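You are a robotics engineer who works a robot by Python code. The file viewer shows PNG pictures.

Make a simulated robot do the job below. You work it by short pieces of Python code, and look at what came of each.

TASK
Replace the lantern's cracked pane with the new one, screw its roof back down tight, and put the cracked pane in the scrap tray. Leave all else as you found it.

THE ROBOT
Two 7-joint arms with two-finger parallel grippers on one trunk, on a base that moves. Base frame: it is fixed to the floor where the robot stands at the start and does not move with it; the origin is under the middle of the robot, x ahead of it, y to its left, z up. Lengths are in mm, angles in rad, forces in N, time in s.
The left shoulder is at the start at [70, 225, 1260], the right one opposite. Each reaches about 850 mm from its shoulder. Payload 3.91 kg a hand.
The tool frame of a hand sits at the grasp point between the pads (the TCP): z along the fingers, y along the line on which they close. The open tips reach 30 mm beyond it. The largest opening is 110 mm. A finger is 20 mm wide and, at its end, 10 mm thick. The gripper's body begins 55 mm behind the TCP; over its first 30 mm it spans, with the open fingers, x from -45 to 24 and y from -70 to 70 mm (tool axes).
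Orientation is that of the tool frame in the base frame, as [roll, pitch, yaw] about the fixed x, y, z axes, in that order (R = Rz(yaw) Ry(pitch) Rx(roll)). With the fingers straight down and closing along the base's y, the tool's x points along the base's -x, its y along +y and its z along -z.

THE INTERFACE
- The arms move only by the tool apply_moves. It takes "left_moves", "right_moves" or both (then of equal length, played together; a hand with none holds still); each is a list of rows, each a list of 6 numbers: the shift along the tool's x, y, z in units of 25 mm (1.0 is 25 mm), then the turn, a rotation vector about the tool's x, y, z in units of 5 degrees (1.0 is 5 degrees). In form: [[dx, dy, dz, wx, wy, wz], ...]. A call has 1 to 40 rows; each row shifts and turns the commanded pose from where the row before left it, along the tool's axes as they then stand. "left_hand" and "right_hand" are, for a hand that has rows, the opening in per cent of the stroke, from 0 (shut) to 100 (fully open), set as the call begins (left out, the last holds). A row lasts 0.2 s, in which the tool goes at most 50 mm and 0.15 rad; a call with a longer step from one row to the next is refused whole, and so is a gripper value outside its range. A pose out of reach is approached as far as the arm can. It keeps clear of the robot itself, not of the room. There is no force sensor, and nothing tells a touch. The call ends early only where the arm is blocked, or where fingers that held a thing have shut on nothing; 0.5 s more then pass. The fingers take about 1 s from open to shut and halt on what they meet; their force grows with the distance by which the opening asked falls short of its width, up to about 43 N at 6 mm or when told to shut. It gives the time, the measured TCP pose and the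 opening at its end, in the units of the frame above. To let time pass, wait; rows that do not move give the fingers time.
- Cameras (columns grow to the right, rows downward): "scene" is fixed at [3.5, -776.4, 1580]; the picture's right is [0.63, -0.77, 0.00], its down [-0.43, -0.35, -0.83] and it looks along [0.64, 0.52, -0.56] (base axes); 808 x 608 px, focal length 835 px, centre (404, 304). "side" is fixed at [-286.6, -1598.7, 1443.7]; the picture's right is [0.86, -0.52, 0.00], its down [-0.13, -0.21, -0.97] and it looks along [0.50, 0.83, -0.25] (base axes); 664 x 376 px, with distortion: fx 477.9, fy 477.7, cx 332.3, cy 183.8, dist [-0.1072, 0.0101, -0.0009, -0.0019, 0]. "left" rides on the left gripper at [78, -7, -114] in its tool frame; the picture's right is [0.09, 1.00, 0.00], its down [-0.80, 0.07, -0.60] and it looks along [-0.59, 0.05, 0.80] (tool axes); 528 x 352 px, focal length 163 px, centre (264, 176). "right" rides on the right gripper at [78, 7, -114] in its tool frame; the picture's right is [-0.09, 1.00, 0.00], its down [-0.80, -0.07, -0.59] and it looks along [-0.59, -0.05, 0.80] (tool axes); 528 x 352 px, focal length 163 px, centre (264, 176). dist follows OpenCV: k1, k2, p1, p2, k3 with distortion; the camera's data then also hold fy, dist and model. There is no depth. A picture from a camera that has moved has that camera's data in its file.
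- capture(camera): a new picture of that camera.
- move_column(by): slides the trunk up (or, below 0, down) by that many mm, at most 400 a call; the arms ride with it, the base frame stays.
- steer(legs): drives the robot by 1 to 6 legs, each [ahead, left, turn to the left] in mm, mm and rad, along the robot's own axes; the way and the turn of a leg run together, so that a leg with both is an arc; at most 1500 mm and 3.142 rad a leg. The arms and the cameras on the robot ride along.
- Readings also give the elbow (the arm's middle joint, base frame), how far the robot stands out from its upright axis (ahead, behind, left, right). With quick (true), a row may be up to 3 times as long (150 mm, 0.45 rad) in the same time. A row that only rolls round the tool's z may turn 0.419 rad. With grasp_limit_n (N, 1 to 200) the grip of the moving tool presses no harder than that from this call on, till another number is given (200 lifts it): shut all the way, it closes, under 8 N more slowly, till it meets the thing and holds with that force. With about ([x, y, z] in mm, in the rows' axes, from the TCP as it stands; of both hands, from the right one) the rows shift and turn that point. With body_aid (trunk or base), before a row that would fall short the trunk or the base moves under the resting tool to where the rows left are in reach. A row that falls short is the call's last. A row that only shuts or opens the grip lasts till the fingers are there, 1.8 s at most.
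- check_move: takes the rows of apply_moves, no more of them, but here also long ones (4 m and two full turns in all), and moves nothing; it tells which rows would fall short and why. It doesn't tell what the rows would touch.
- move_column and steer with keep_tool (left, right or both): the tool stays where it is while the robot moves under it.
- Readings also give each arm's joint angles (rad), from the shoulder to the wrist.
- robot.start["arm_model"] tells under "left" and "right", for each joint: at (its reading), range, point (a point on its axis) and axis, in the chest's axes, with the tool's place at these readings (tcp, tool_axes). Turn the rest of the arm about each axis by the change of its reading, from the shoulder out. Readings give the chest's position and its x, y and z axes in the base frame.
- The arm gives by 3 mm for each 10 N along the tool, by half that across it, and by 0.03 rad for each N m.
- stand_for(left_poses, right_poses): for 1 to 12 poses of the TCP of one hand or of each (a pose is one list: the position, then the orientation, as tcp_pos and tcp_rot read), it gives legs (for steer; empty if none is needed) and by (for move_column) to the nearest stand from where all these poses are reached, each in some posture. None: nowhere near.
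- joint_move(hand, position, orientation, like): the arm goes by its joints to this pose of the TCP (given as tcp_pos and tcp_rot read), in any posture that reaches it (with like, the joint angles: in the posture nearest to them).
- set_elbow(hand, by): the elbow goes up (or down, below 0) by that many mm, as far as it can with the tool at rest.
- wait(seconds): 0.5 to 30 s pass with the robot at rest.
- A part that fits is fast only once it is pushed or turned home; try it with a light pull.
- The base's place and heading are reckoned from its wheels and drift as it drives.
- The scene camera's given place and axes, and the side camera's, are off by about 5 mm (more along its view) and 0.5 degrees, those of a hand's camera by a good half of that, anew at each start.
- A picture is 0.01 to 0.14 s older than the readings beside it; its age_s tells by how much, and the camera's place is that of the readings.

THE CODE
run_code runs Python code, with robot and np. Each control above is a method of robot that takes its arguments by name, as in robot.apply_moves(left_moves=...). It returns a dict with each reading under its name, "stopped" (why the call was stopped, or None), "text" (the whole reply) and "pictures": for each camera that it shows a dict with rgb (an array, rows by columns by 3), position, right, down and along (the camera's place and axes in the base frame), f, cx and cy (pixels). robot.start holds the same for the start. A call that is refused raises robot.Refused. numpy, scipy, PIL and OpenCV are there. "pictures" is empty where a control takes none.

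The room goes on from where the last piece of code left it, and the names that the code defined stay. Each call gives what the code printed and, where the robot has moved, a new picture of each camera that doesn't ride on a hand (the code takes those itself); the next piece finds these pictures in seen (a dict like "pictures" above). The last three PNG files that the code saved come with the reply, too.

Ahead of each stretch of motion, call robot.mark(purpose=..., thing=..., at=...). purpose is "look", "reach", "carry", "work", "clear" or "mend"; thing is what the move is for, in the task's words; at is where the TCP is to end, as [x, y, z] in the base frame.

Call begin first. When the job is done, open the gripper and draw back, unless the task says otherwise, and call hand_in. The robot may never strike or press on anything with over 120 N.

Request:
begin()

```text
The code runs in /workdir/runs/start0.
time_s: 0.0
left_tcp_pos: [431.0, 430.1, 1160.9]
left_tcp_rot: [-3.14, -0.001, -3.141]
left_width: 110.2
left_joint angles: [-0.271, 2.196, 0.332, 1.73, -1.463, 0.59, 1.955]
left_elbow: [136.7, 464.4, 1428.7]
right_tcp_pos: [306.7, -10.1, 1247.2]
right_tcp_rot: [-3.139, 0.001, -3.141]
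right_width: 110.2
right_joint angles: [2.477, 0.342, -1.567, 2.002, -1.461, 0.899, -2.998]
right_elbow: [248.6, -306.7, 1487.1]
trunk travel left (down, up): [-755.0, 185.0]
robot x, y, heading: [-0.4, -2.7, -0.001]
stands out: [480.0, 265.0, 544.0, 359.0]
chest position: [2.8, 1.7, 1259.6]
chest axes: [[1.0, 0.0, -0.0032], [0.0, 1.0, -0.0016], [0.0032, 0.0016, 1.0]]
at 0 s; pictures: scene, side
```

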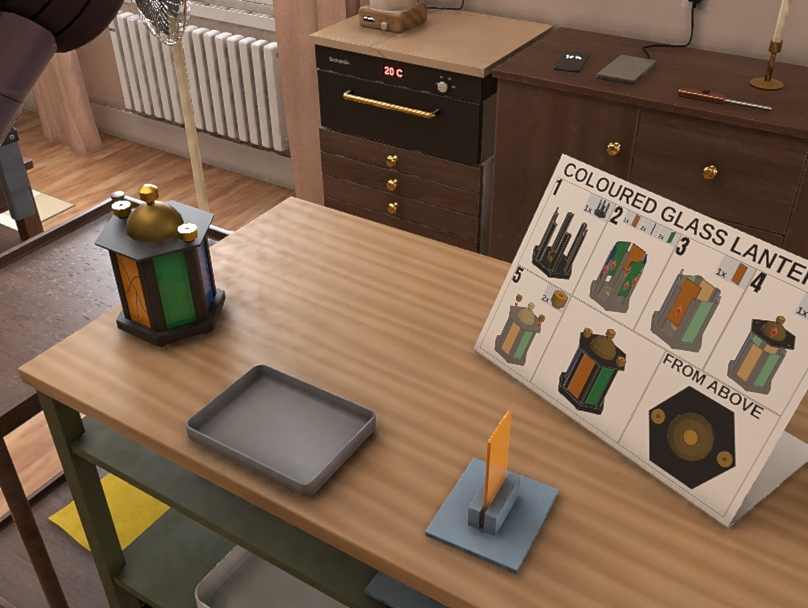

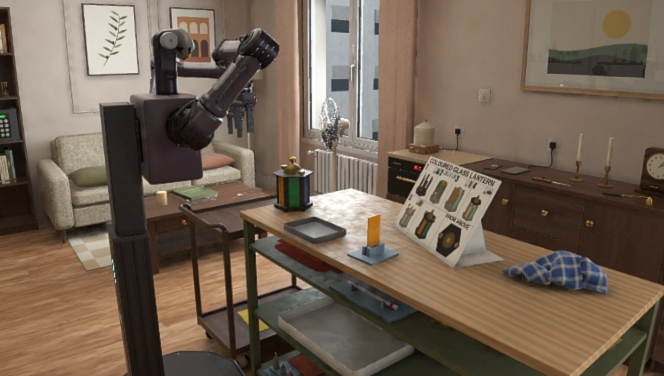

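```python
from PIL import Image
import json
print(robot.start.keys())
print(robot.start['text'])
print(robot.start['arm_model'])
P={}
for c in ['scene','side','left','right']:
    r=robot.capture(camera=c); P[c]=r['pictures'][c]
    print(c,{k:v for k,v in P[c].items() if k!='rgb'})
def crop(p,box,s,name):
    im=Image.fromarray(p['rgb']).crop(box); im=im.resize((int(im.width*s),int(im.height*s)),Image.LANCZOS); im.save(name)
crop(P['scene'],(70,160,250,360),5,'a.png')
crop(P['scene'],(460,140,808,540),3,'b.png')
crop(P['right'],(0,0,528,352),2,'c.png')
```

```text
dict_keys(['stopped', 'text', 'time_s', 'left_tcp_pos', 'left_tcp_rot', 'left_width', 'left_joint angles', 'left_elbow', 'right_tcp_pos', 'right_tcp_rot', 'right_width', 'right_joint angles', 'right_elbow', 'trunk travel left (down, up)', 'robot x, y, heading', 'stands out', 'chest position', 'chest axes', 'pictures', 'arm_model'])
time_s: 0.0
left_tcp_pos: [431.0, 430.1, 1160.9]
left_tcp_rot: [-3.14, -0.001, -3.141]
left_width: 110.2
left_joint angles: [-0.271, 2.196, 0.332, 1.73, -1.463, 0.59, 1.955]
left_elbow: [136.7, 464.4, 1428.7]
right_tcp_pos: [306.7, -10.1, 1247.2]
right_tcp_rot: [-3.139, 0.001, -3.141]
right_width: 110.2
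right_joint angles: [2.477, 0.342, -1.567, 2.002, -1.461, 0.899, -2.998]
right_elbow: [248.6, -306.7, 1487.1]
trunk travel left (down, up): [-755.0, 185.0]
robot x, y, heading: [-0.4, -2.7, -0.001]
stands out: [480.0, 265.0, 544.0, 359.0]
chest position: [2.8, 1.7, 1259.6]
chest axes: [[1.0, 0.0, -0.0032], [0.0, 1.0, -0.0016], [0.0032, 0.0016, 1.0]]
{'left': {'at': [-0.27, 2.19562, 0.33196, 1.73032, -1.46346, 0.58957, 1.95494], 'range': [[-1.15192, 2.96706], [-0.40143, 2.56563], [-2.56563, 2.56563], [0.03491, 2.51327], [-1.46608, 1.46608], [-2.00713, 2.00713], [-3.00197, 3.00197]], 'point': [[66.0, 153.0, 0.7], [66.0, 223.0, 0.8], [79.9, 295.9, 51.7], [131.9, 462.2, 170.5], [407.3, 387.3, 157.6], [423.3, 426.1, 95.4], [423.6, 426.2, 40.4]], 'axis': [[0.0, -1.0, -0.0016], [0.9646, 0.0004, -0.2637], [-0.1542, -0.8102, -0.5655], [0.1121, 0.5543, -0.8247], [-0.3082, -0.7696, -0.5592], [-0.9272, 0.3745, -0.0043], [-0.0054, -0.0019, 1.0]], 'slides': [False, False, False, False, False, False, False], 'tcp': [424.3, 426.4, -94.6], 'tool_axes': [[-1.0, -0.0002, -0.0054], [-0.0002, 1.0, 0.0019], [0.0054, 0.0019, -1.0]]}, 'right': {'at': [2.47592, 0.34243, -1.56783, 2.00207, -1.46014, 0.89884, -2.99813], 'range': [[-1.15192, 2.96706], [-0.40143, 2.56563], [-2.56563, 2.56563], [0.03491, 2.51327], [-1.46608, 1.46608], [-2.00713, 2.00713], [-3.00197, 3.00197]], 'point': [[66.0, -157.0, 0.1], [66.0, -227.0, 0.0], [118.2, -257.4, 66.8], [243.9, -309.3, 228.0], [240.0, -23.6, 224.7], [298.4, -15.1, 178.4], [298.7, -15.0, 123.4]], 'axis': [[0.0, -1.0, -0.0016], [0.7884, 0.001, -0.6151], [0.5794, -0.3369, 0.7421], [-0.789, -0.0038, 0.6143], [0.6117, 0.0875, 0.7862], [-0.1435, 0.9897, 0.0015], [0.0056, 0.0023, -1.0]], 'slides': [False, False, False, False, False, False, False], 'tcp': [299.4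, -14.7, -11.6], 'tool_axes': [[-1.0, -0.0005, -0.0056], [-0.0005, 1.0, 0.0023], [0.0056, 0.0023, -1.0]]}}
scene {'position': array([   3.5, -776.4, 1580. ]), 'right': array([ 0.6332, -0.774 ,  0.    ]), 'down': array([-0.4329, -0.3542, -0.829 ]), 'along': array([ 0.6416,  0.5249, -0.5593]), 'f': 835.2, 'cx': 404.0, 'cy': 304.0, 'age_s': 0.102}
side {'position': array([ -286.6, -1598.7,  1443.7]), 'right': array([ 0.856, -0.517,  0.   ]), 'down': array([-0.129 , -0.2135, -0.9684]), 'along': array([ 0.5006,  0.8289, -0.2495]), 'f': 477.9, 'cx': 332.3, 'cy': 183.8, 'fy': 477.7, 'dist': array([-0.1072,  0.0101, -0.0009, -0.0019,  0.    ]), 'model': 'radial', 'age_s': 0.091}
left {'position': array([ 353.3,  424.8, 1275.2]), 'right': array([-0.0903,  0.9959, -0.001 ]), 'down': array([0.8014, 0.0732, 0.5937]), 'along': array([ 0.5914,  0.0529, -0.8047]), 'f': 162.7, 'cx': 264.0, 'cy': 176.0, 'age_s': 0.104}
right {'position': array([ 229.4,   -2.4, 1359.5]), 'right': array([ 8.760e-02,  9.962e-01, -7.000e-04]), 'down': array([ 0.8014, -0.0701,  0.594 ]), 'along': array([ 0.5916, -0.0525, -0.8045]), 'f': 162.7, 'cx': 264.0, 'cy': 176.0, 'age_s': 0.091}
at 0 s; pictures: a.png, b.png, c.png
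```

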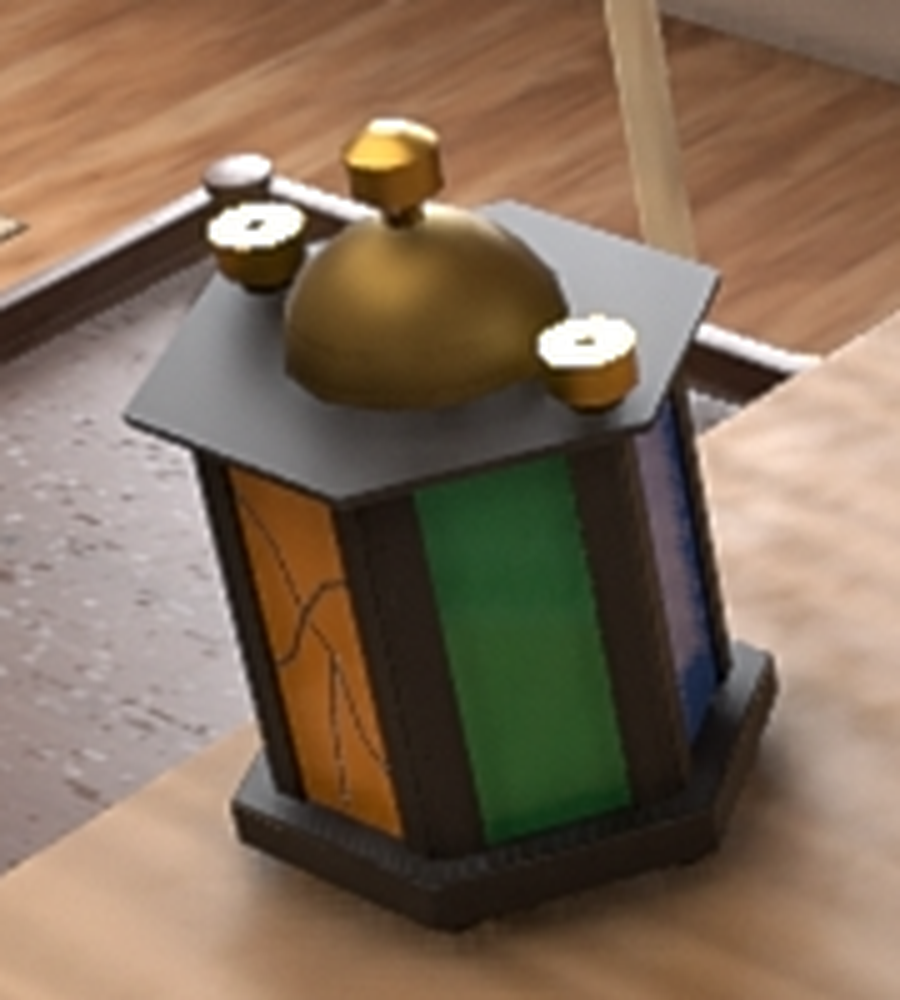

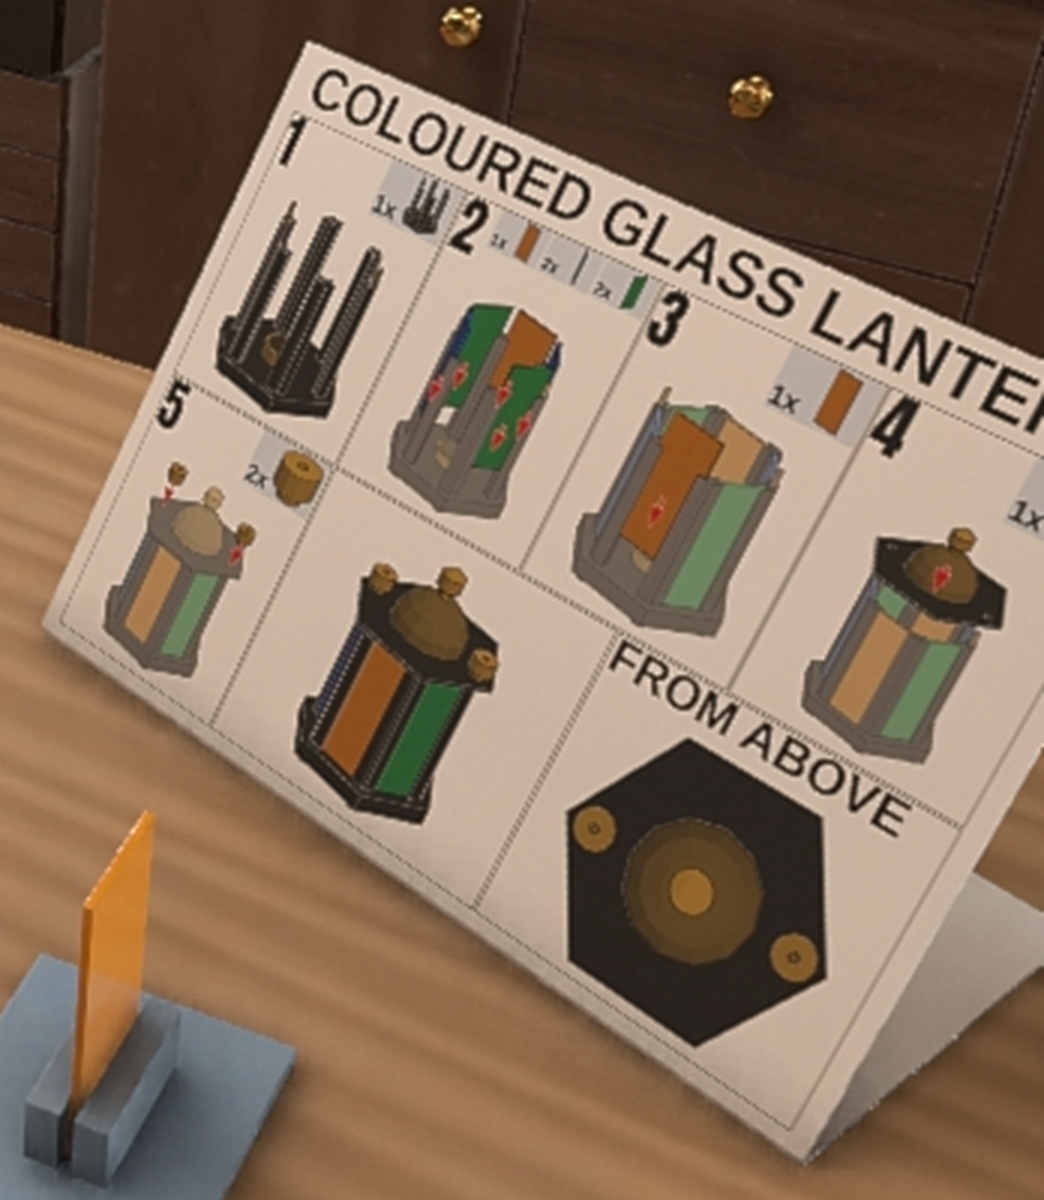

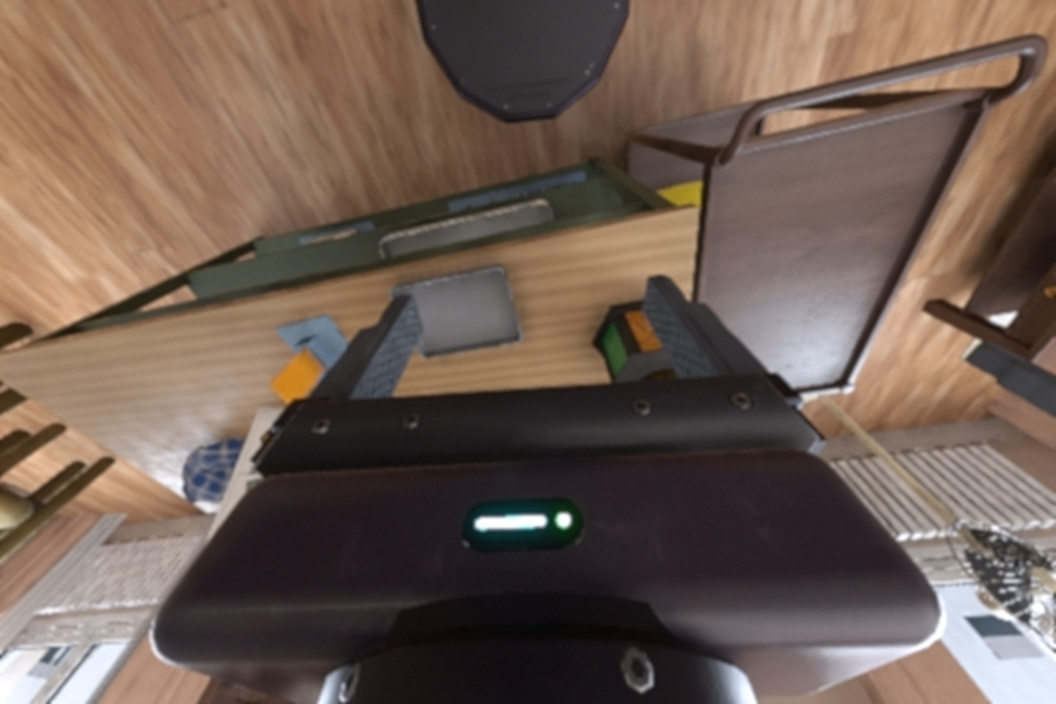

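```python
crop(P['side'],(230,140,430,290),6,'a.png')
crop(P['side'],(380,140,520,280),7,'b.png')
crop(P['left'],(0,0,528,352),2,'c.png')
```

```text
at 0 s; pictures: a.png, b.png, c.png
```

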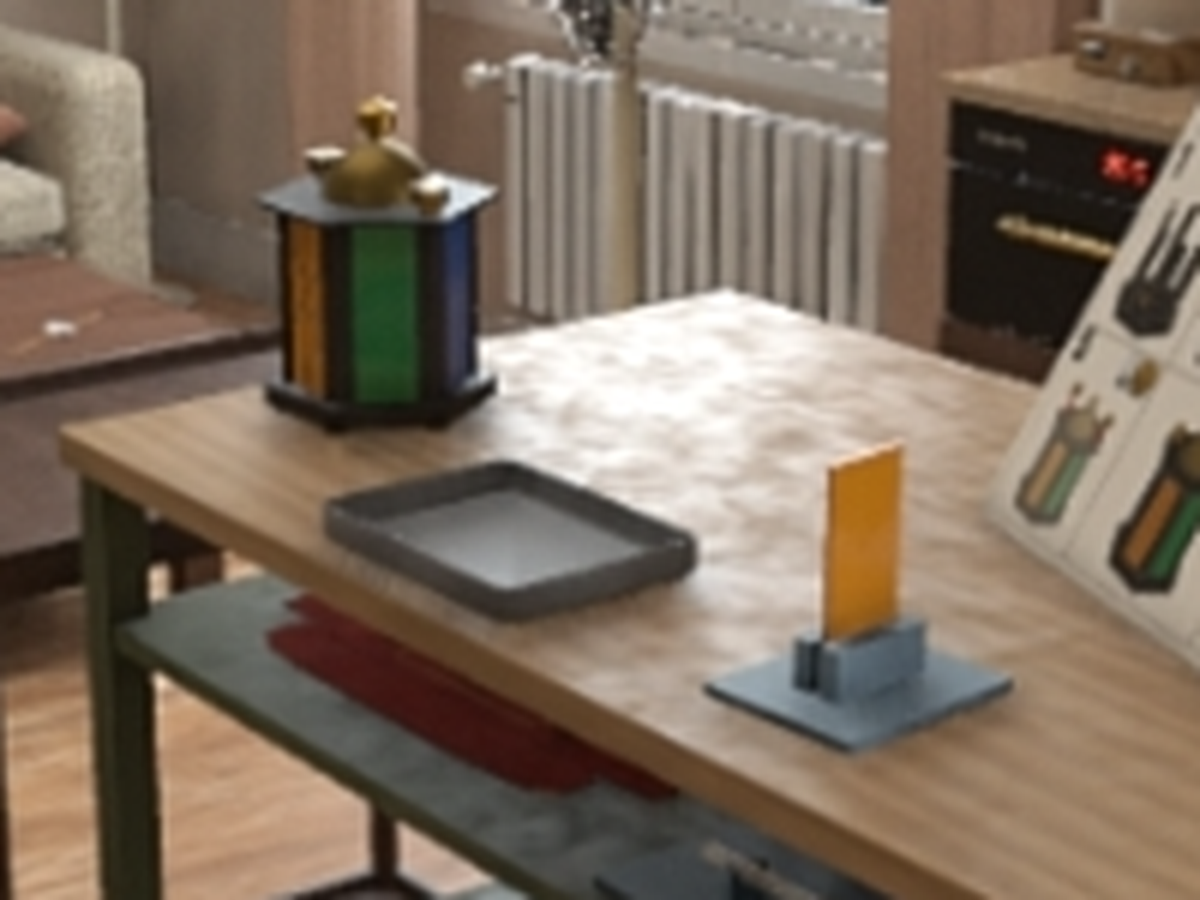

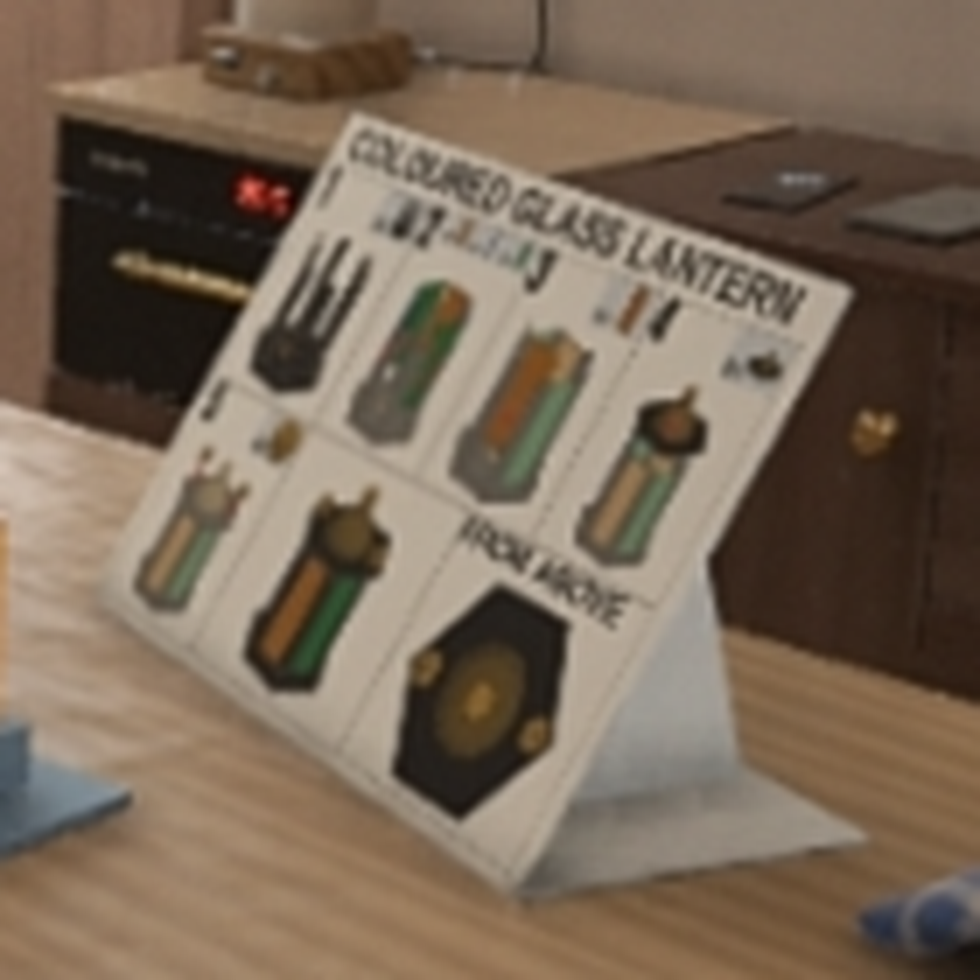

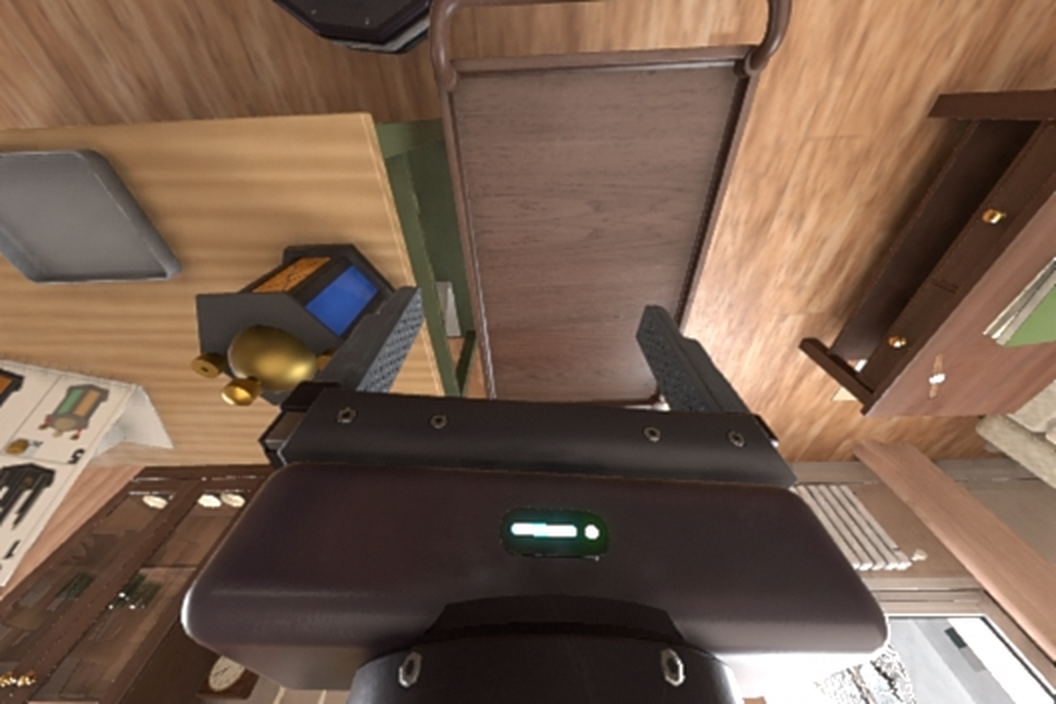

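```python
import cv2
from scipy.spatial.transform import Rotation as Ro
from scipy.optimize import least_squares
from PIL import ImageDraw
np.set_printoptions(precision=2,suppress=True,linewidth=150)
def ray(p,u,v):
    if 'dist' in p:
        K=np.array([[p['f'],0,p['cx']],[0,p['fy'],p['cy']],[0,0,1]])
        x,y=cv2.undistortPoints(np.array([[[u,v]]],float),K,np.array(p['dist'])).ravel()
    else:
        x=(u-p['cx'])/p['f'];y=(v-p['cy'])/p['f']
    d=np.array(p['along'])+x*np.array(p['right'])+y*np.array(p['down'])
    return np.array(p['position'],float),d/np.linalg.norm(d)
def proj(p,X):
    X=np.atleast_2d(X)-p['position']
    z=X@p['along'];x=X@p['right']/z;y=X@p['down']/z
    if 'dist' in p:
        k1,k2,p1,p2,k3=p['dist'];r2=x*x+y*y;q=1+k1*r2+k2*r2**2+k3*r2**3
        x,y=x*q+2*p1*x*y+p2*(r2+2*x*x),y*q+p1*(r2+2*y*y)+2*p2*x*y
    return np.stack([p['cx']+p['f']*x,p['cy']+p.get('fy',p['f'])*y],-1).squeeze()
def tri(*obs):
    A=np.zeros((3,3));b=np.zeros(3);rs=[]
    for p,u,v in obs:
        o,d=ray(p,u,v);M=np.eye(3)-np.outer(d,d);A+=M;b+=M@o;rs.append((o,M))
    X=np.linalg.solve(A,b)
    return X,[round(float(np.linalg.norm(M@(X-o))),1) for o,M in rs]
def onz(p,u,v,z):
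    o,d=ray(p,u,v);return o+d*(z-o[2])/d[2]
S,D,L,R=P['scene'],P['side'],P['left'],P['right']
sc=lambda u,v:(S,70+u/5,160+v/5)
sd=lambda u,v:(D,230+u/6,140+v/6)
print('knob',tri(sc(392,160),sd(376,115),(L,238/2,391/2)))
print('nutR',tri(sc(587,340),sd(430,183),(L,203/2,367/2)))
print('nutL',tri(sc(256,224),sd(325,153)))
print('roof corner front-left',tri(sc(125,415),sd(259,198),(L,287/2,293/2)))
print('roof corner front-right',tri(sc(338,500),sd(327,221),(L,196/2,295/2)))
print('roof corner right',tri(sc(652,422),sd(445,218)))
print('roof corner back right',tri(sc(718,272),sd(497,188)))
print('table corner',tri((S,19,370),sd(60,430),(L,370/2,113/2),(R,698/2,206/2)))
print('table far corner',tri((S,293,197),sd(728,289)))
print('pane top near',tri((S,460+87/3,140+908/3),sd(829,467)))
print('pane top far',tri((S,460+150/3,140+812/3),sd(902,442)))
print('plate corners',tri((S,426,533),sd(705,686)),tri((S,517,570),sd(850,748)),tri((S,559,488),sd(1013,680)))
crop(S,(170,340,400,510),5,'a.png');crop(S,(410,390,580,590),5,'b.png');crop(R,(100,80,380,220),4,'c.png')
```

```text
knob (array([ 591.37,  170.8 , 1049.34]), [7.4, 6.6, 1.4])
nutR (array([ 599.7 ,  105.66, 1011.37]), [7.6, 6.1, 1.8])
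nutL (array([599.48, 267.18, 999.3 ]), [5.9, 5.9])
roof corner front-left (array([515.37, 206.69, 989.85]), [5.7, 4.6, 1.5])
roof corner front-right (array([525.13, 119.32, 990.55]), [5.5, 4.6, 1.6])
roof corner right (array([613.22, 104.  , 983.08]), [7.0, 7.0])
roof corner back right (array([681.6 , 155.17, 986.1 ]), [6.3, 6.3])
table corner (array([373.04, 247.69, 827.5 ]), [9.4, 0.9, 3.6, 5.7])
table far corner (array([1002.89,  333.97,  829.17]), [10.8, 10.8])
pane top near (array([ 553.53, -435.73,  967.62]), [5.7, 5.7])
pane top far (array([ 607.85, -426.29,  969.69]), [5.6, 5.6])
plate corners (array([ 506.71, -390.82,  837.12]), [5.7, 5.7]) (array([ 527.4 , -497.97,  837.4 ]), [6.7, 6.7]) (array([ 655.94, -472.7 ,  839.26]), [8.2, 8.2])
at 0 s; pictures: a.png, b.png, c.png
```

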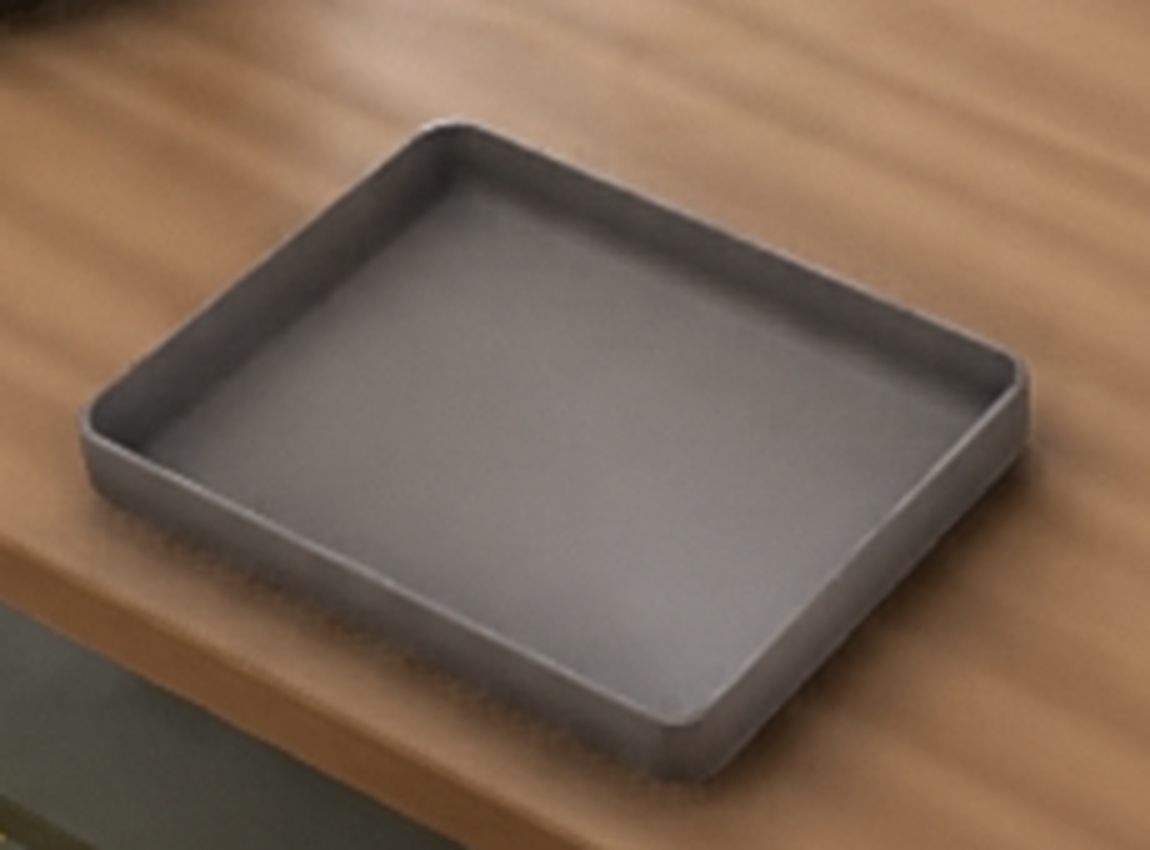

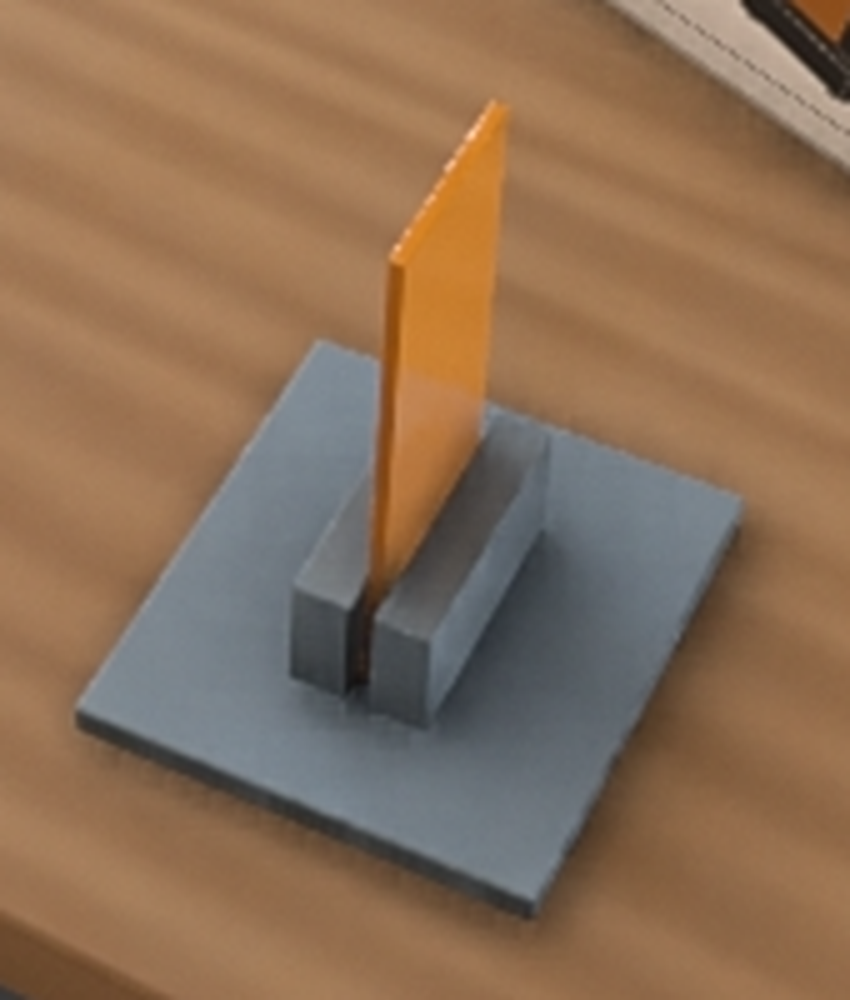

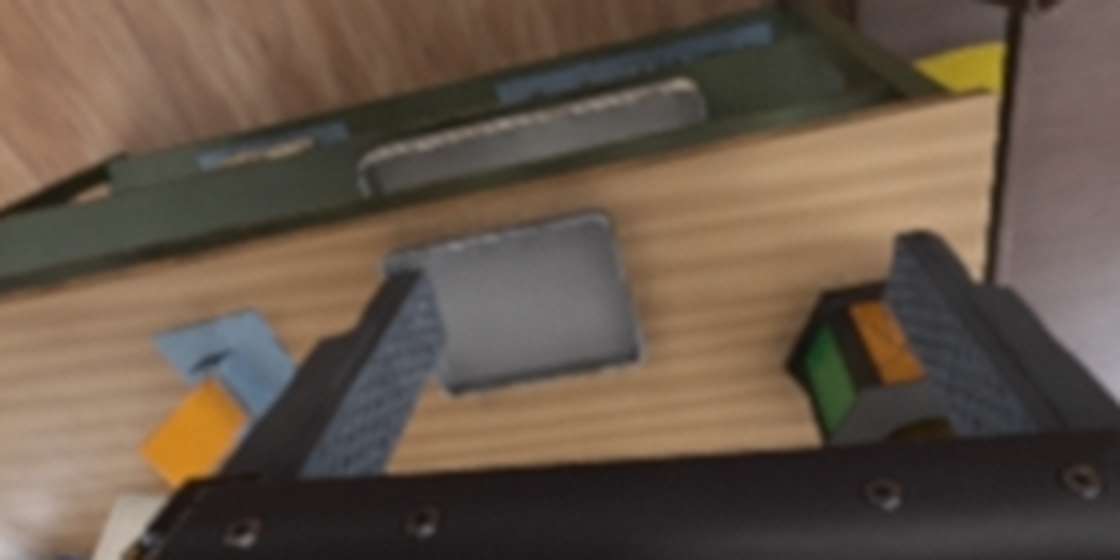

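```python
AM=robot.start['arm_model']
ST=dict(robot.start)
def fk(hand,q,st=None,allp=False):
    st=st or ST
    m=AM[hand];Rm=np.eye(3);t=np.zeros(3);pts=[]
    for i in range(7):
        a=np.array(m['axis'][i]);a=a/np.linalg.norm(a);p=np.array(m['point'][i])
        pts.append(Rm@p+t)
        Ri=Ro.from_rotvec(a*(q[i]-m['at'][i])).as_matrix()
        t=Rm@(p-Ri@p)+t;Rm=Rm@Ri
    C=np.array(st['chest axes']).T;c=np.array(st['chest position'])
    pos=C@(Rm@np.array(m['tcp'])+t)+c;Rt=C@Rm@np.array(m['tool_axes']).T
    if allp: return pos,Rt,np.array(pts)@C.T+c
    return pos,Rt
def Rdown(yawdeg): # tool x points along this heading
    return Ro.from_euler('xyz',[np.pi,0,np.radians(yawdeg)]).as_matrix()
def pose(hand,st=None):
    st=st or ST
    return np.array(st[hand+'_tcp_pos'],float),Ro.from_euler('xyz',st[hand+'_tcp_rot']).as_matrix()
def rows_from(p0,R0,poses):
    rows=[]
    for p,Rm in poses:
        d=R0.T@(p-p0)/25;w=Ro.from_matrix(R0.T@Rm).as_rotvec()/np.radians(5)
        rows.append([float(x) for x in np.r_[d,w]]);p0,R0=p,Rm
    return rows
def ik(hand,p,Rm,q0,w=0.5,st=None):
    lo,hi=np.array(AM[hand]['range']).T
    def f(q):
        a,b=fk(hand,q,st);return np.r_[a-p,300*Ro.from_matrix(b.T@Rm).as_rotvec(),w*(q-q0)]
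    s=least_squares(f,np.clip(q0,lo+1e-4,hi-1e-4),bounds=(lo,hi));return s.x,np.linalg.norm(s.fun[:6])
for h in ['left','right']: print(fk(h,ST[h+'_joint angles'],allp=True))
for p in [(583,243,1025),(600,106,1025),(590,175,1070),(450,200,860)]:
    for y in [180,90,0,-90]:
        q0=np.array(ST['left_joint angles']);q0[6]+=np.radians(y-180)
        print(p,y,ik('left',np.array(p),Rdown(y),q0))
p0,R0=pose('left')
ps=[(p0+(np.array([583,243,1100])-p0)*s,Rdown(180-270*s)) for s in np.linspace(0,1,36)[1:]]
print(robot.check_move(left_moves=rows_from(p0,R0,ps)))
```

```text
(array([ 426.85,  427.89, 1162.74]), array([[-1., -0.,  0.],
       [-0.,  1.,  0.],
       [-0.,  0., -1.]]), array([[  68.8 ,  154.7 , 1259.84],
       [  68.8 ,  224.7 , 1259.83],
       [  82.92,  297.66, 1310.58],
       [ 135.44,  464.1 , 1428.96],
       [ 410.8 ,  389.23, 1415.06],
       [ 426.58,  427.94, 1352.74],
       [ 426.67,  427.94, 1297.74]]))
(array([ 302.  ,  -12.97, 1247.43]), array([[-1., -0.,  0.],
       [-0.,  1.,  0.],
       [-0.,  0., -1.]]), array([[  68.8 , -155.3 , 1259.74],
       [  68.8 , -225.3 , 1259.75],
       [ 121.15, -255.56, 1326.5 ],
       [ 247.19, -307.11, 1487.55],
       [ 243.05,  -21.42, 1483.85],
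       [ 301.36,  -13.  , 1437.43],
       [ 301.56,  -13.01, 1382.43]]))
(583, 243, 1025) 180 (array([-1.15,  2.57,  0.95,  1.36, -1.24,  0.41,  2.33]), np.float64(13.03564116083187))
(583, 243, 1025) 90 (array([-1.15,  2.57,  0.95,  1.36, -1.24,  0.41,  0.76]), np.float64(13.082674315456865))
(583, 243, 1025) 0 (array([-1.15,  2.57,  0.95,  1.36, -1.24,  0.41, -0.82]), np.float64(13.035956558665093))
(583, 243, 1025) -90 (array([-1.15,  2.57,  0.95,  1.36, -1.24,  0.41, -2.39]), np.float64(12.988913058452937))
(600, 106, 1025) 180 (array([-1.15,  2.57,  1.08,  1.59, -1.12,  0.31,  2.6 ]), np.float64(83.48591934018556))
(600, 106, 1025) 90 (array([-1.15,  2.57,  1.08,  1.59, -1.12,  0.31,  1.03]), np.float64(83.542583965516))
(600, 106, 1025) 0 (array([-1.15,  2.57,  1.08,  1.59, -1.12,  0.31, -0.54]), np.float64(83.51132870269333))
(600, 106, 1025) -90 (array([-1.15,  2.57,  1.08,  1.59, -1.12,  0.31, -2.11]), np.float64(83.45465820310064))
(590, 175, 1070) 180 (array([-1.15,  2.57,  1.15,  1.44, -1.35,  0.36,  2.42]), np.float64(39.862493004316796))
(590, 175, 1070) 90 (array([-1.15,  2.57,  1.15,  1.44, -1.35,  0.36,  0.85]), np.float64(39.91633925436722))
(590, 175, 1070) 0 (array([-1.15,  2.57,  1.15,  1.44, -1.35,  0.36, -0.72]), np.float64(39.87679780304805))
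(590, 175, 1070) -90 (array([-1.15,  2.57,  1.15,  1.44, -1.35,  0.36, -2.3 ]), np.float64(39.82294351576978))
(450, 200, 860) 180 (array([-1.15,  2.57,  0.55,  1.88, -0.69,  0.11,  2.75]), np.float64(27.41772867668241))
(450, 200, 860) 90 (array([-1.15,  2.57,  0.55,  1.88, -0.69,  0.11,  1.18]), np.float64(27.465981042404646))
(450, 200, 860) 0 (array([-1.15,  2.57,  0.55,  1.88, -0.69,  0.11, -0.39]), np.float64(27.450083626419236))
(450, 200, 860) -90 (array([-1.15,  2.57,  0.55,  1.88, -0.69,  0.11, -1.96]), np.float64(27.40182601877783))
{'stopped': None, 'text': 'left hand would fall short: row 33, 34 (row 33: joint 2, 5 at its end (1 is at the shoulder); short by 8.0 mm and 0.14 rad; another posture of the arm reaches the last pose; with body_aid the robot looks for a place from which the rows are in reach)', 'left hand would fall short': 'row 33, 34 (row 33: joint 2, 5 at its end (1 is at the shoulder); short by 8.0 mm and 0.14 rad; another posture of the arm reaches the last pose; with body_aid the robot looks for a place from which the rows are in reach)', 'pictures': {}}
at 0 s; pictures: scene, side
```

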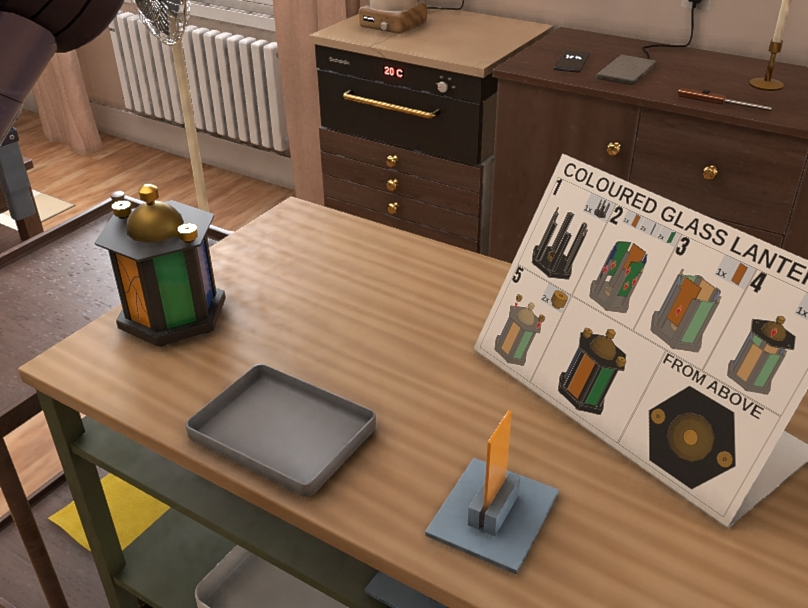

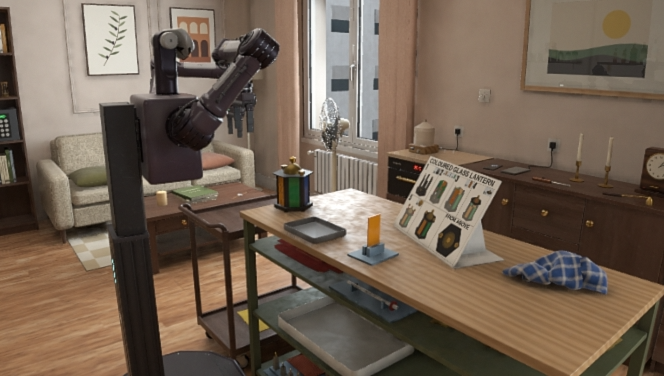

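```python
rng=np.random.default_rng(0)
def best(hand,p,Rm,n=8,st=None,show=False):
    lo,hi=np.array(AM[hand]['range']).T;mid=(lo+hi)/2;half=(hi-lo)/2
    res=[]
    for k in range(n):
        q0=rng.uniform(lo,hi) if k else np.array([1.8,.5,-1.3*(1 if hand=='right' else -1),1.3,-1.2*(1 if hand=='right' else -1),0.5,0])
        def f(q):
            a,b=fk(hand,q,st);return np.r_[a-p,300*(b[:,2]-Rm[:,2]),2*((q-mid)/half)**6]
        s=least_squares(f,q0,bounds=(lo,hi),max_nfev=60)
        e=np.linalg.norm(s.fun[:6])
        if e<1.5:
            a,b,pts=fk(hand,s.x,st,True)
            res.append((round(float(np.min(np.minimum(s.x-lo,hi-s.x)[:6])),2),s.x,pts[3],round(float(np.degrees(np.arctan2(b[1,0],b[0,0]))))))
    res.sort(key=lambda r:-r[0]);return res
for h,p in [('left',(583,243,1025)),('left',(600,106,1025)),('left',(590,175,1120)),('left',(450,200,860)),('left',(560,420,1120)),('right',(530,168,990)),('right',(530,168,1140)),('right',(600,106,1025)),('right',(580,-430,980)),('right',(583,243,1025))]:
    r=best(h,np.array(p),Rdown(0),n=5)
    print(h,p);[print('   ',x) for x in r[:3]]
```

```text
left (583, 243, 1025)
    (0.04, array([ 2.09, -0.36,  2.43,  1.35,  1.03,  0.6 , -1.44]), array([ 324.15,  129.94, 1387.06]), -119)
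    (0.04, array([ 2.09, -0.36,  2.43,  1.35,  1.03,  0.6 , -1.44]), array([ 324.15,  129.94, 1387.06]), -119)
left (600, 106, 1025)
    (0.26, array([ 1.93,  0.16, -2.2 ,  1.11, -1.2 ,  0.57, -1.11]), array([ 352.81,  255.45, 1353.43]), -28)
    (0.26, array([ 1.93,  0.16, -2.2 ,  1.11, -1.2 ,  0.57, -1.11]), array([ 352.81,  255.45, 1353.43]), -28)
    (0.26, array([ 1.93,  0.16, -2.2 ,  1.11, -1.2 ,  0.57, -1.11]), array([ 352.81,  255.45, 1353.42]), -28)
left (590, 175, 1120)
    (0.0, array([ 2.26, -0.4 ,  2.53,  1.25,  1.17,  0.79, -1.49]), array([ 295.05,  118.15, 1426.65]), -135)
left (450, 200, 860)
left (560, 420, 1120)
    (0.29, array([ 2.19, -0.01,  2.24,  1.22,  1.18,  0.8 , -1.  ]), array([ 320.25,  237.88, 1424.06]), -81)
    (0.07, array([ 2.25,  0.69, -2.49,  1.14, -1.39,  0.64, -0.83]), array([ 265.29,  405.57, 1397.84]), 27)
right (530, 168, 990)
right (530, 168, 1140)
right (600, 106, 1025)
right (580, -430, 980)
    (0.3, array([1.82, 0.02, 2.16, 1.04, 1.17, 0.51, 0.33]), array([ 361.96, -247.98, 1322.67]), 9)
    (0.19, array([ 1.83,  0.74, -2.22,  0.99, -1.27,  0.41, -0.17]), array([ 295.75, -416.67, 1307.53]), -66)
    (0.04, array([-1.12,  2.51,  0.45,  1.13, -0.92,  0.67, -0.85]), array([ 299.26, -394.82, 1352.23]), -11)
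right (583, 243, 1025)
at 0 s; pictures: none, as the robot has not moved
```

```python
def rotb(a,th):
    K=np.array([[0,-a[2],a[1]],[a[2],0,-a[0]],[-a[1],a[0],0]])
    return np.eye(3)+np.sin(th)[:,None,None]*K+(1-np.cos(th))[:,None,None]*(K@K)
def fkb(hand,Q):
    m=AM[hand];N=len(Q);Rm=np.tile(np.eye(3),(N,1,1));t=np.zeros((N,3));pts=[];axs=[]
    for i in range(7):
        a=np.array(m['axis'][i]);a=a/np.linalg.norm(a);p=np.array(m['point'][i])
        pts.append(Rm@p+t);axs.append(Rm@a)
        Ri=rotb(a,Q[:,i]-m['at'][i]);t=np.einsum('nij,nj->ni',Rm,p-Ri@p)+t;Rm=Rm@Ri
    return Rm@np.array(m['tcp'])+t,Rm@np.array(m['tool_axes']).T,np.stack(pts,1),np.stack(axs,1)
def ikb(hand,T,Q,zax=np.array([0,0,-1.]),it=60,marg=0):
    lo,hi=np.array(AM[hand]['range']).T
    for k in range(it):
        p,Rm,pts,axs=fkb(hand,Q);z=Rm[:,:,2]
        e=np.concatenate([T-p,300*(zax-z)],1)
        J=np.concatenate([np.cross(axs,p[:,None]-pts),300*np.cross(axs,z[:,None])],2).transpose(0,2,1)
        dq=np.einsum('nji,nj->ni',J,np.linalg.solve(J@J.transpose(0,2,1)+100*np.eye(6),e[...,None])[...,0])
        dq*=np.minimum(1,0.4/(np.abs(dq).max(1,keepdims=True)+1e-9))
        Q=np.clip(Q+dq,lo+marg,hi-marg)
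    return Q,np.linalg.norm(e,axis=1),pts
lo,hi=np.array(AM['right']['range']).T
import time
t0=time.time()
xs=np.arange(300,601,50);ys=np.arange(-600,251,100)
for z in [-400,-250,-100]:
    print('z rel chest',z,' ys',ys)
    for x in xs:
        n=150
        T=np.repeat(np.array([[x,y,z] for y in ys],float),n,0)
        Q=rng.uniform(lo,hi,(len(T),7));Q[:,0]=rng.uniform(.8,2.9,len(T));Q[:,1]=rng.uniform(-.4,1.4,len(T));Q[:,2]=rng.uniform(-2.5,-.5,len(T))
        Q,e,pts=ikb('right',T,Q,it=40)
        mg=np.minimum(Q-lo,hi-Q)[:,:6].min(1);mg[(e>1)|(Q[:,2]>0)]=-1
        print(x,mg.reshape(len(ys),n).max(1))
print(time.time()-t0)
for z in [850]:
    print([onz(S,170+u/5,340+v/5,z) for u,v in [(72,425),(450,108),(1040,368),(680,738)]])
print(onz(S,19,370,830),onz(S,440,603,830),onz(S,293,197,830))
print(onz(R,525/2,120/2,250),onz(R,525/2,120/2,300))
```

```text
z rel chest -400  ys [-600 -500 -400 -300 -200 -100    0  100  200]
300 [0.69 0.65 0.44 0.31 0.29 0.37 0.4  0.24 0.07]
350 [0.38 0.47 0.37 0.38 0.4  0.42 0.44 0.26 0.01]
400 [ 0.4   0.38  0.39  0.38  0.41  0.41  0.44  0.25 -1.  ]
450 [ 0.39  0.4   0.4   0.41  0.42  0.42  0.44  0.22 -1.  ]
500 [ 0.39  0.39  0.41  0.41  0.42  0.43  0.42  0.13 -1.  ]
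550 [-1.    0.39  0.41  0.41  0.4   0.42  0.33  0.04 -1.  ]
600 [-1.    0.19  0.39  0.4   0.4   0.39  0.2  -1.   -1.  ]
z rel chest -250  ys [-600 -500 -400 -300 -200 -100    0  100  200]
300 [ 0.45  0.42  0.22  0.02  0.03  0.14  0.34  0.28 -1.  ]
350 [ 0.39  0.46  0.26  0.12  0.2   0.29  0.48  0.29 -1.  ]
400 [ 0.46  0.18  0.25  0.18  0.3   0.4   0.45  0.27 -1.  ]
450 [ 0.28  0.17  0.13  0.23  0.31  0.39  0.43  0.24 -1.  ]
500 [ 0.13  0.16  0.2   0.25  0.32  0.36  0.4   0.17 -1.  ]
550 [ 0.    0.18  0.2   0.25  0.32  0.34  0.36  0.02 -1.  ]
600 [-1.    0.12  0.22  0.26  0.29  0.31  0.23 -1.   -1.  ]
z rel chest -100  ys [-600 -500 -400 -300 -200 -100    0  100  200]
300 [ 0.19  0.09  0.12 -1.    0.06  0.16  0.37  0.36  0.03]
350 [ 0.2   0.07  0.16  0.    0.21  0.32  0.44  0.33 -1.  ]
400 [ 0.17  0.18  0.    0.05  0.23  0.37  0.46  0.29 -1.  ]
450 [ 0.08  0.   -1.    0.09  0.23  0.33  0.41  0.22 -1.  ]
500 [ 0.07 -1.    0.    0.1   0.18  0.31  0.37  0.11 -1.  ]
550 [ 0.08 -1.    0.02  0.1   0.18  0.24  0.29 -1.   -1.  ]
600 [ 0.19 -1.   -1.    0.08  0.15  0.16  0.08 -1.   -1.  ]
2.5888116359710693
[array([446.61, -48.88, 850.  ]), array([598.62, -25.74, 850.  ]), array([ 620.95, -227.32,  850.  ]), array([ 468.29, -246.91,  850.  ])]
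[382.22 248.35 830.  ] [ 453.73 -456.86  830.  ] [1018.03  337.84  830.  ]
[246.95 -12.98 250.  ] [246.15 -12.5  300.  ]
at 0 s; pictures: none, as the robot has not moved
```

```python
print('cart near right corner',tri((L,448/2,68/2),(R,716/2,160/2)))
print('cart near left corner',tri((L,748/2,62/2),(R,990/2,100/2)))
print('handle right',tri((L,440/2,5/2),(R,752/2,108/2)))
for u,v in [(420,15),(432,60),(470,103),(505,120),(553,118),(590,95),(615,55),(628,10)]: print(onz(R,u/2,v/2,250))
crop(D,(80,180,330,376),4,'a.png')
def pl(p,y): return [float(x) for x in p]+[np.pi,0,float(np.radians(y))]
print(robot.stand_for(left_poses=[pl((583,243,1025),180),pl((600,106,1025),180),pl((590,175,1120),180)],right_poses=[pl((530,168,990),97),pl((530,168,1150),97),pl((580,-430,980),187),pl((600,106,1025),180)]))
```

```text
cart near right corner (array([320.51, 314.81, 712.53]), [3.9, 3.9])
cart near left corner (array([277.72, 691.37, 738.58]), [1.7, 1.7])
handle right (array([260.94, 321.88, 763.83]), [7.6, 7.6])
[  20.35 -245.13  250.  ]
[ 102.14 -237.6   250.  ]
[ 196.57 -157.89  250.  ]
[242.08 -68.3  250.  ]
[249.25  64.66 250.  ]
[207.93 165.43 250.  ]
[133.48 226.47 250.  ]
[ 55.67 251.74 250.  ]
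{'stopped': None, 'text': 'legs: [[75.0, 75.0, 0.0]]\nby: 0.0', 'legs': [[75.0, 75.0, 0.0]], 'by': 0.0, 'pictures': {}}
at 0 s; pictures: scene, side, a.png
```

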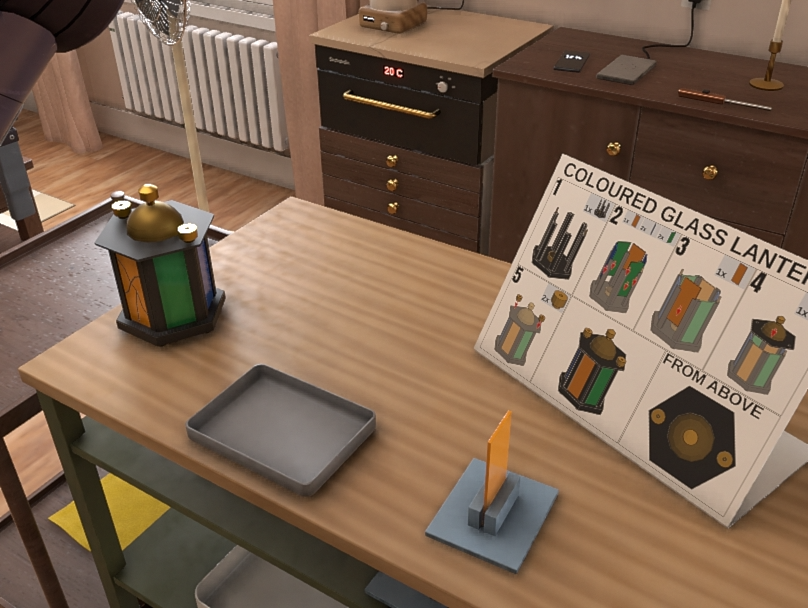

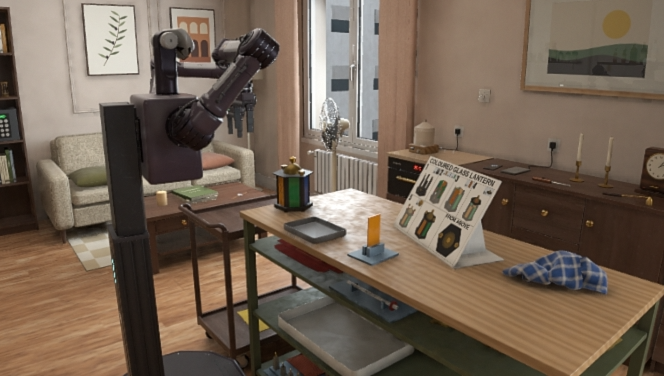

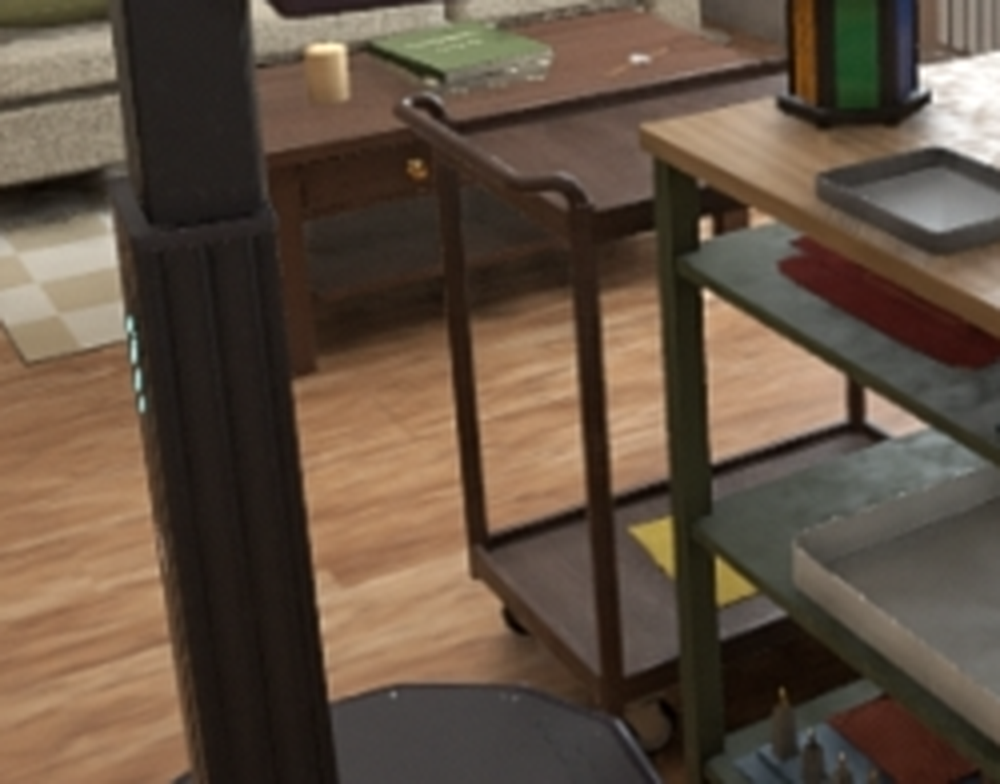

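```python
LOG=[]
def upd(r,quiet=False):
    ST.update({k:v for k,v in r.items() if k!='pictures'})
    if r.get('stopped'): print('STOPPED:',r['stopped'])
    if not quiet: print(r['text'])
    return r
PICS={}
def snap(name,cams=('left',)):
    for c in cams:
        r=robot.capture(camera=c);p=r['pictures'][c];upd(r,True)
        p['st']={k:v for k,v in ST.items() if k not in('pictures','arm_model','text')};p['cam']=c
        PICS[name+'_'+c]=p
    return p
for c in P: P[c]['cam']=c;P[c]['st']={k:v for k,v in ST.items() if k not in('pictures','arm_model','text')}
robot.mark(purpose='reach',thing="left nut of the lantern's roof",at=[583,243,1028])
upd(robot.steer(legs=[[60,100,0]]))
upd(robot.move_column(by=80))
snap('s1',('left','right'))
r=best('left',np.array([570,270,1185]),Rdown(100),n=12);print(r[:5])
crop(PICS['s1_left'],(0,0,528,352),2,'a.png');crop(PICS['s1_right'],(0,0,528,352),2,'b.png')
```

```text
time_s: 1.9
left_tcp_pos: [490.1, 533.4, 1161.0]
left_tcp_rot: [-3.138, -0.003, -3.138]
left_width: 110.2
left_joint angles: [-0.269, 2.196, 0.333, 1.731, -1.464, 0.592, 1.957]
left_elbow: [194.6, 568.2, 1429.3]
right_tcp_pos: [369.1, 92.2, 1246.3]
right_tcp_rot: [-3.138, -0.001, -3.139]
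right_width: 110.2
right_joint angles: [2.475, 0.344, -1.567, 2.005, -1.461, 0.899, -2.997]
right_elbow: [310.6, -205.8, 1486.8]
trunk travel left (down, up): [-755.0, 185.0]
robot x, y, heading: [60.4, 102.3, 0.001]
stands out: [481.0, 265.0, 545.0, 358.0]
chest position: [64.3, 105.2, 1260.0]
chest axes: [[1.0, 0.0019, -0.0038], [-0.002, 1.0, -0.0027], [0.0038, 0.0027, 1.0]]
time_s: 3.4
left_tcp_pos: [492.4, 533.3, 1240.4]
left_tcp_rot: [-3.14, -0.003, -3.14]
left_width: 110.2
left_joint angles: [-0.271, 2.194, 0.332, 1.73, -1.464, 0.59, 1.953]
left_elbow: [196.7, 564.7, 1508.0]
right_tcp_pos: [367.4, 92.0, 1325.3]
right_tcp_rot: [-3.139, -0.001, -3.139]
right_width: 110.2
right_joint angles: [2.475, 0.342, -1.569, 2.004, -1.459, 0.899, -2.997]
right_elbow: [309.7, -208.1, 1565.6]
trunk travel left (down, up): [-835.0, 105.0]
robot x, y, heading: [60.3, 102.0, 0.001]
stands out: [480.0, 265.0, 544.0, 359.0]
chest position: [65.2, 104.3, 1339.5]
chest axes: [[1.0, 0.0017, -0.0032], [-0.0017, 1.0, -0.0015], [0.0032, 0.0015, 1.0]]
[(0.25, array([ 2.28,  0.48, -2.24,  1.67, -1.22,  0.58, -0.34]), array([ 345.36,  453.61, 1508.32]), 9), (0.25, array([ 2.28,  0.48, -2.24,  1.67, -1.22,  0.58, -0.33]), array([ 345.36,  453.61, 1508.32]), 9)]
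at 3 s; pictures: scene, side, a.png, b.png
```

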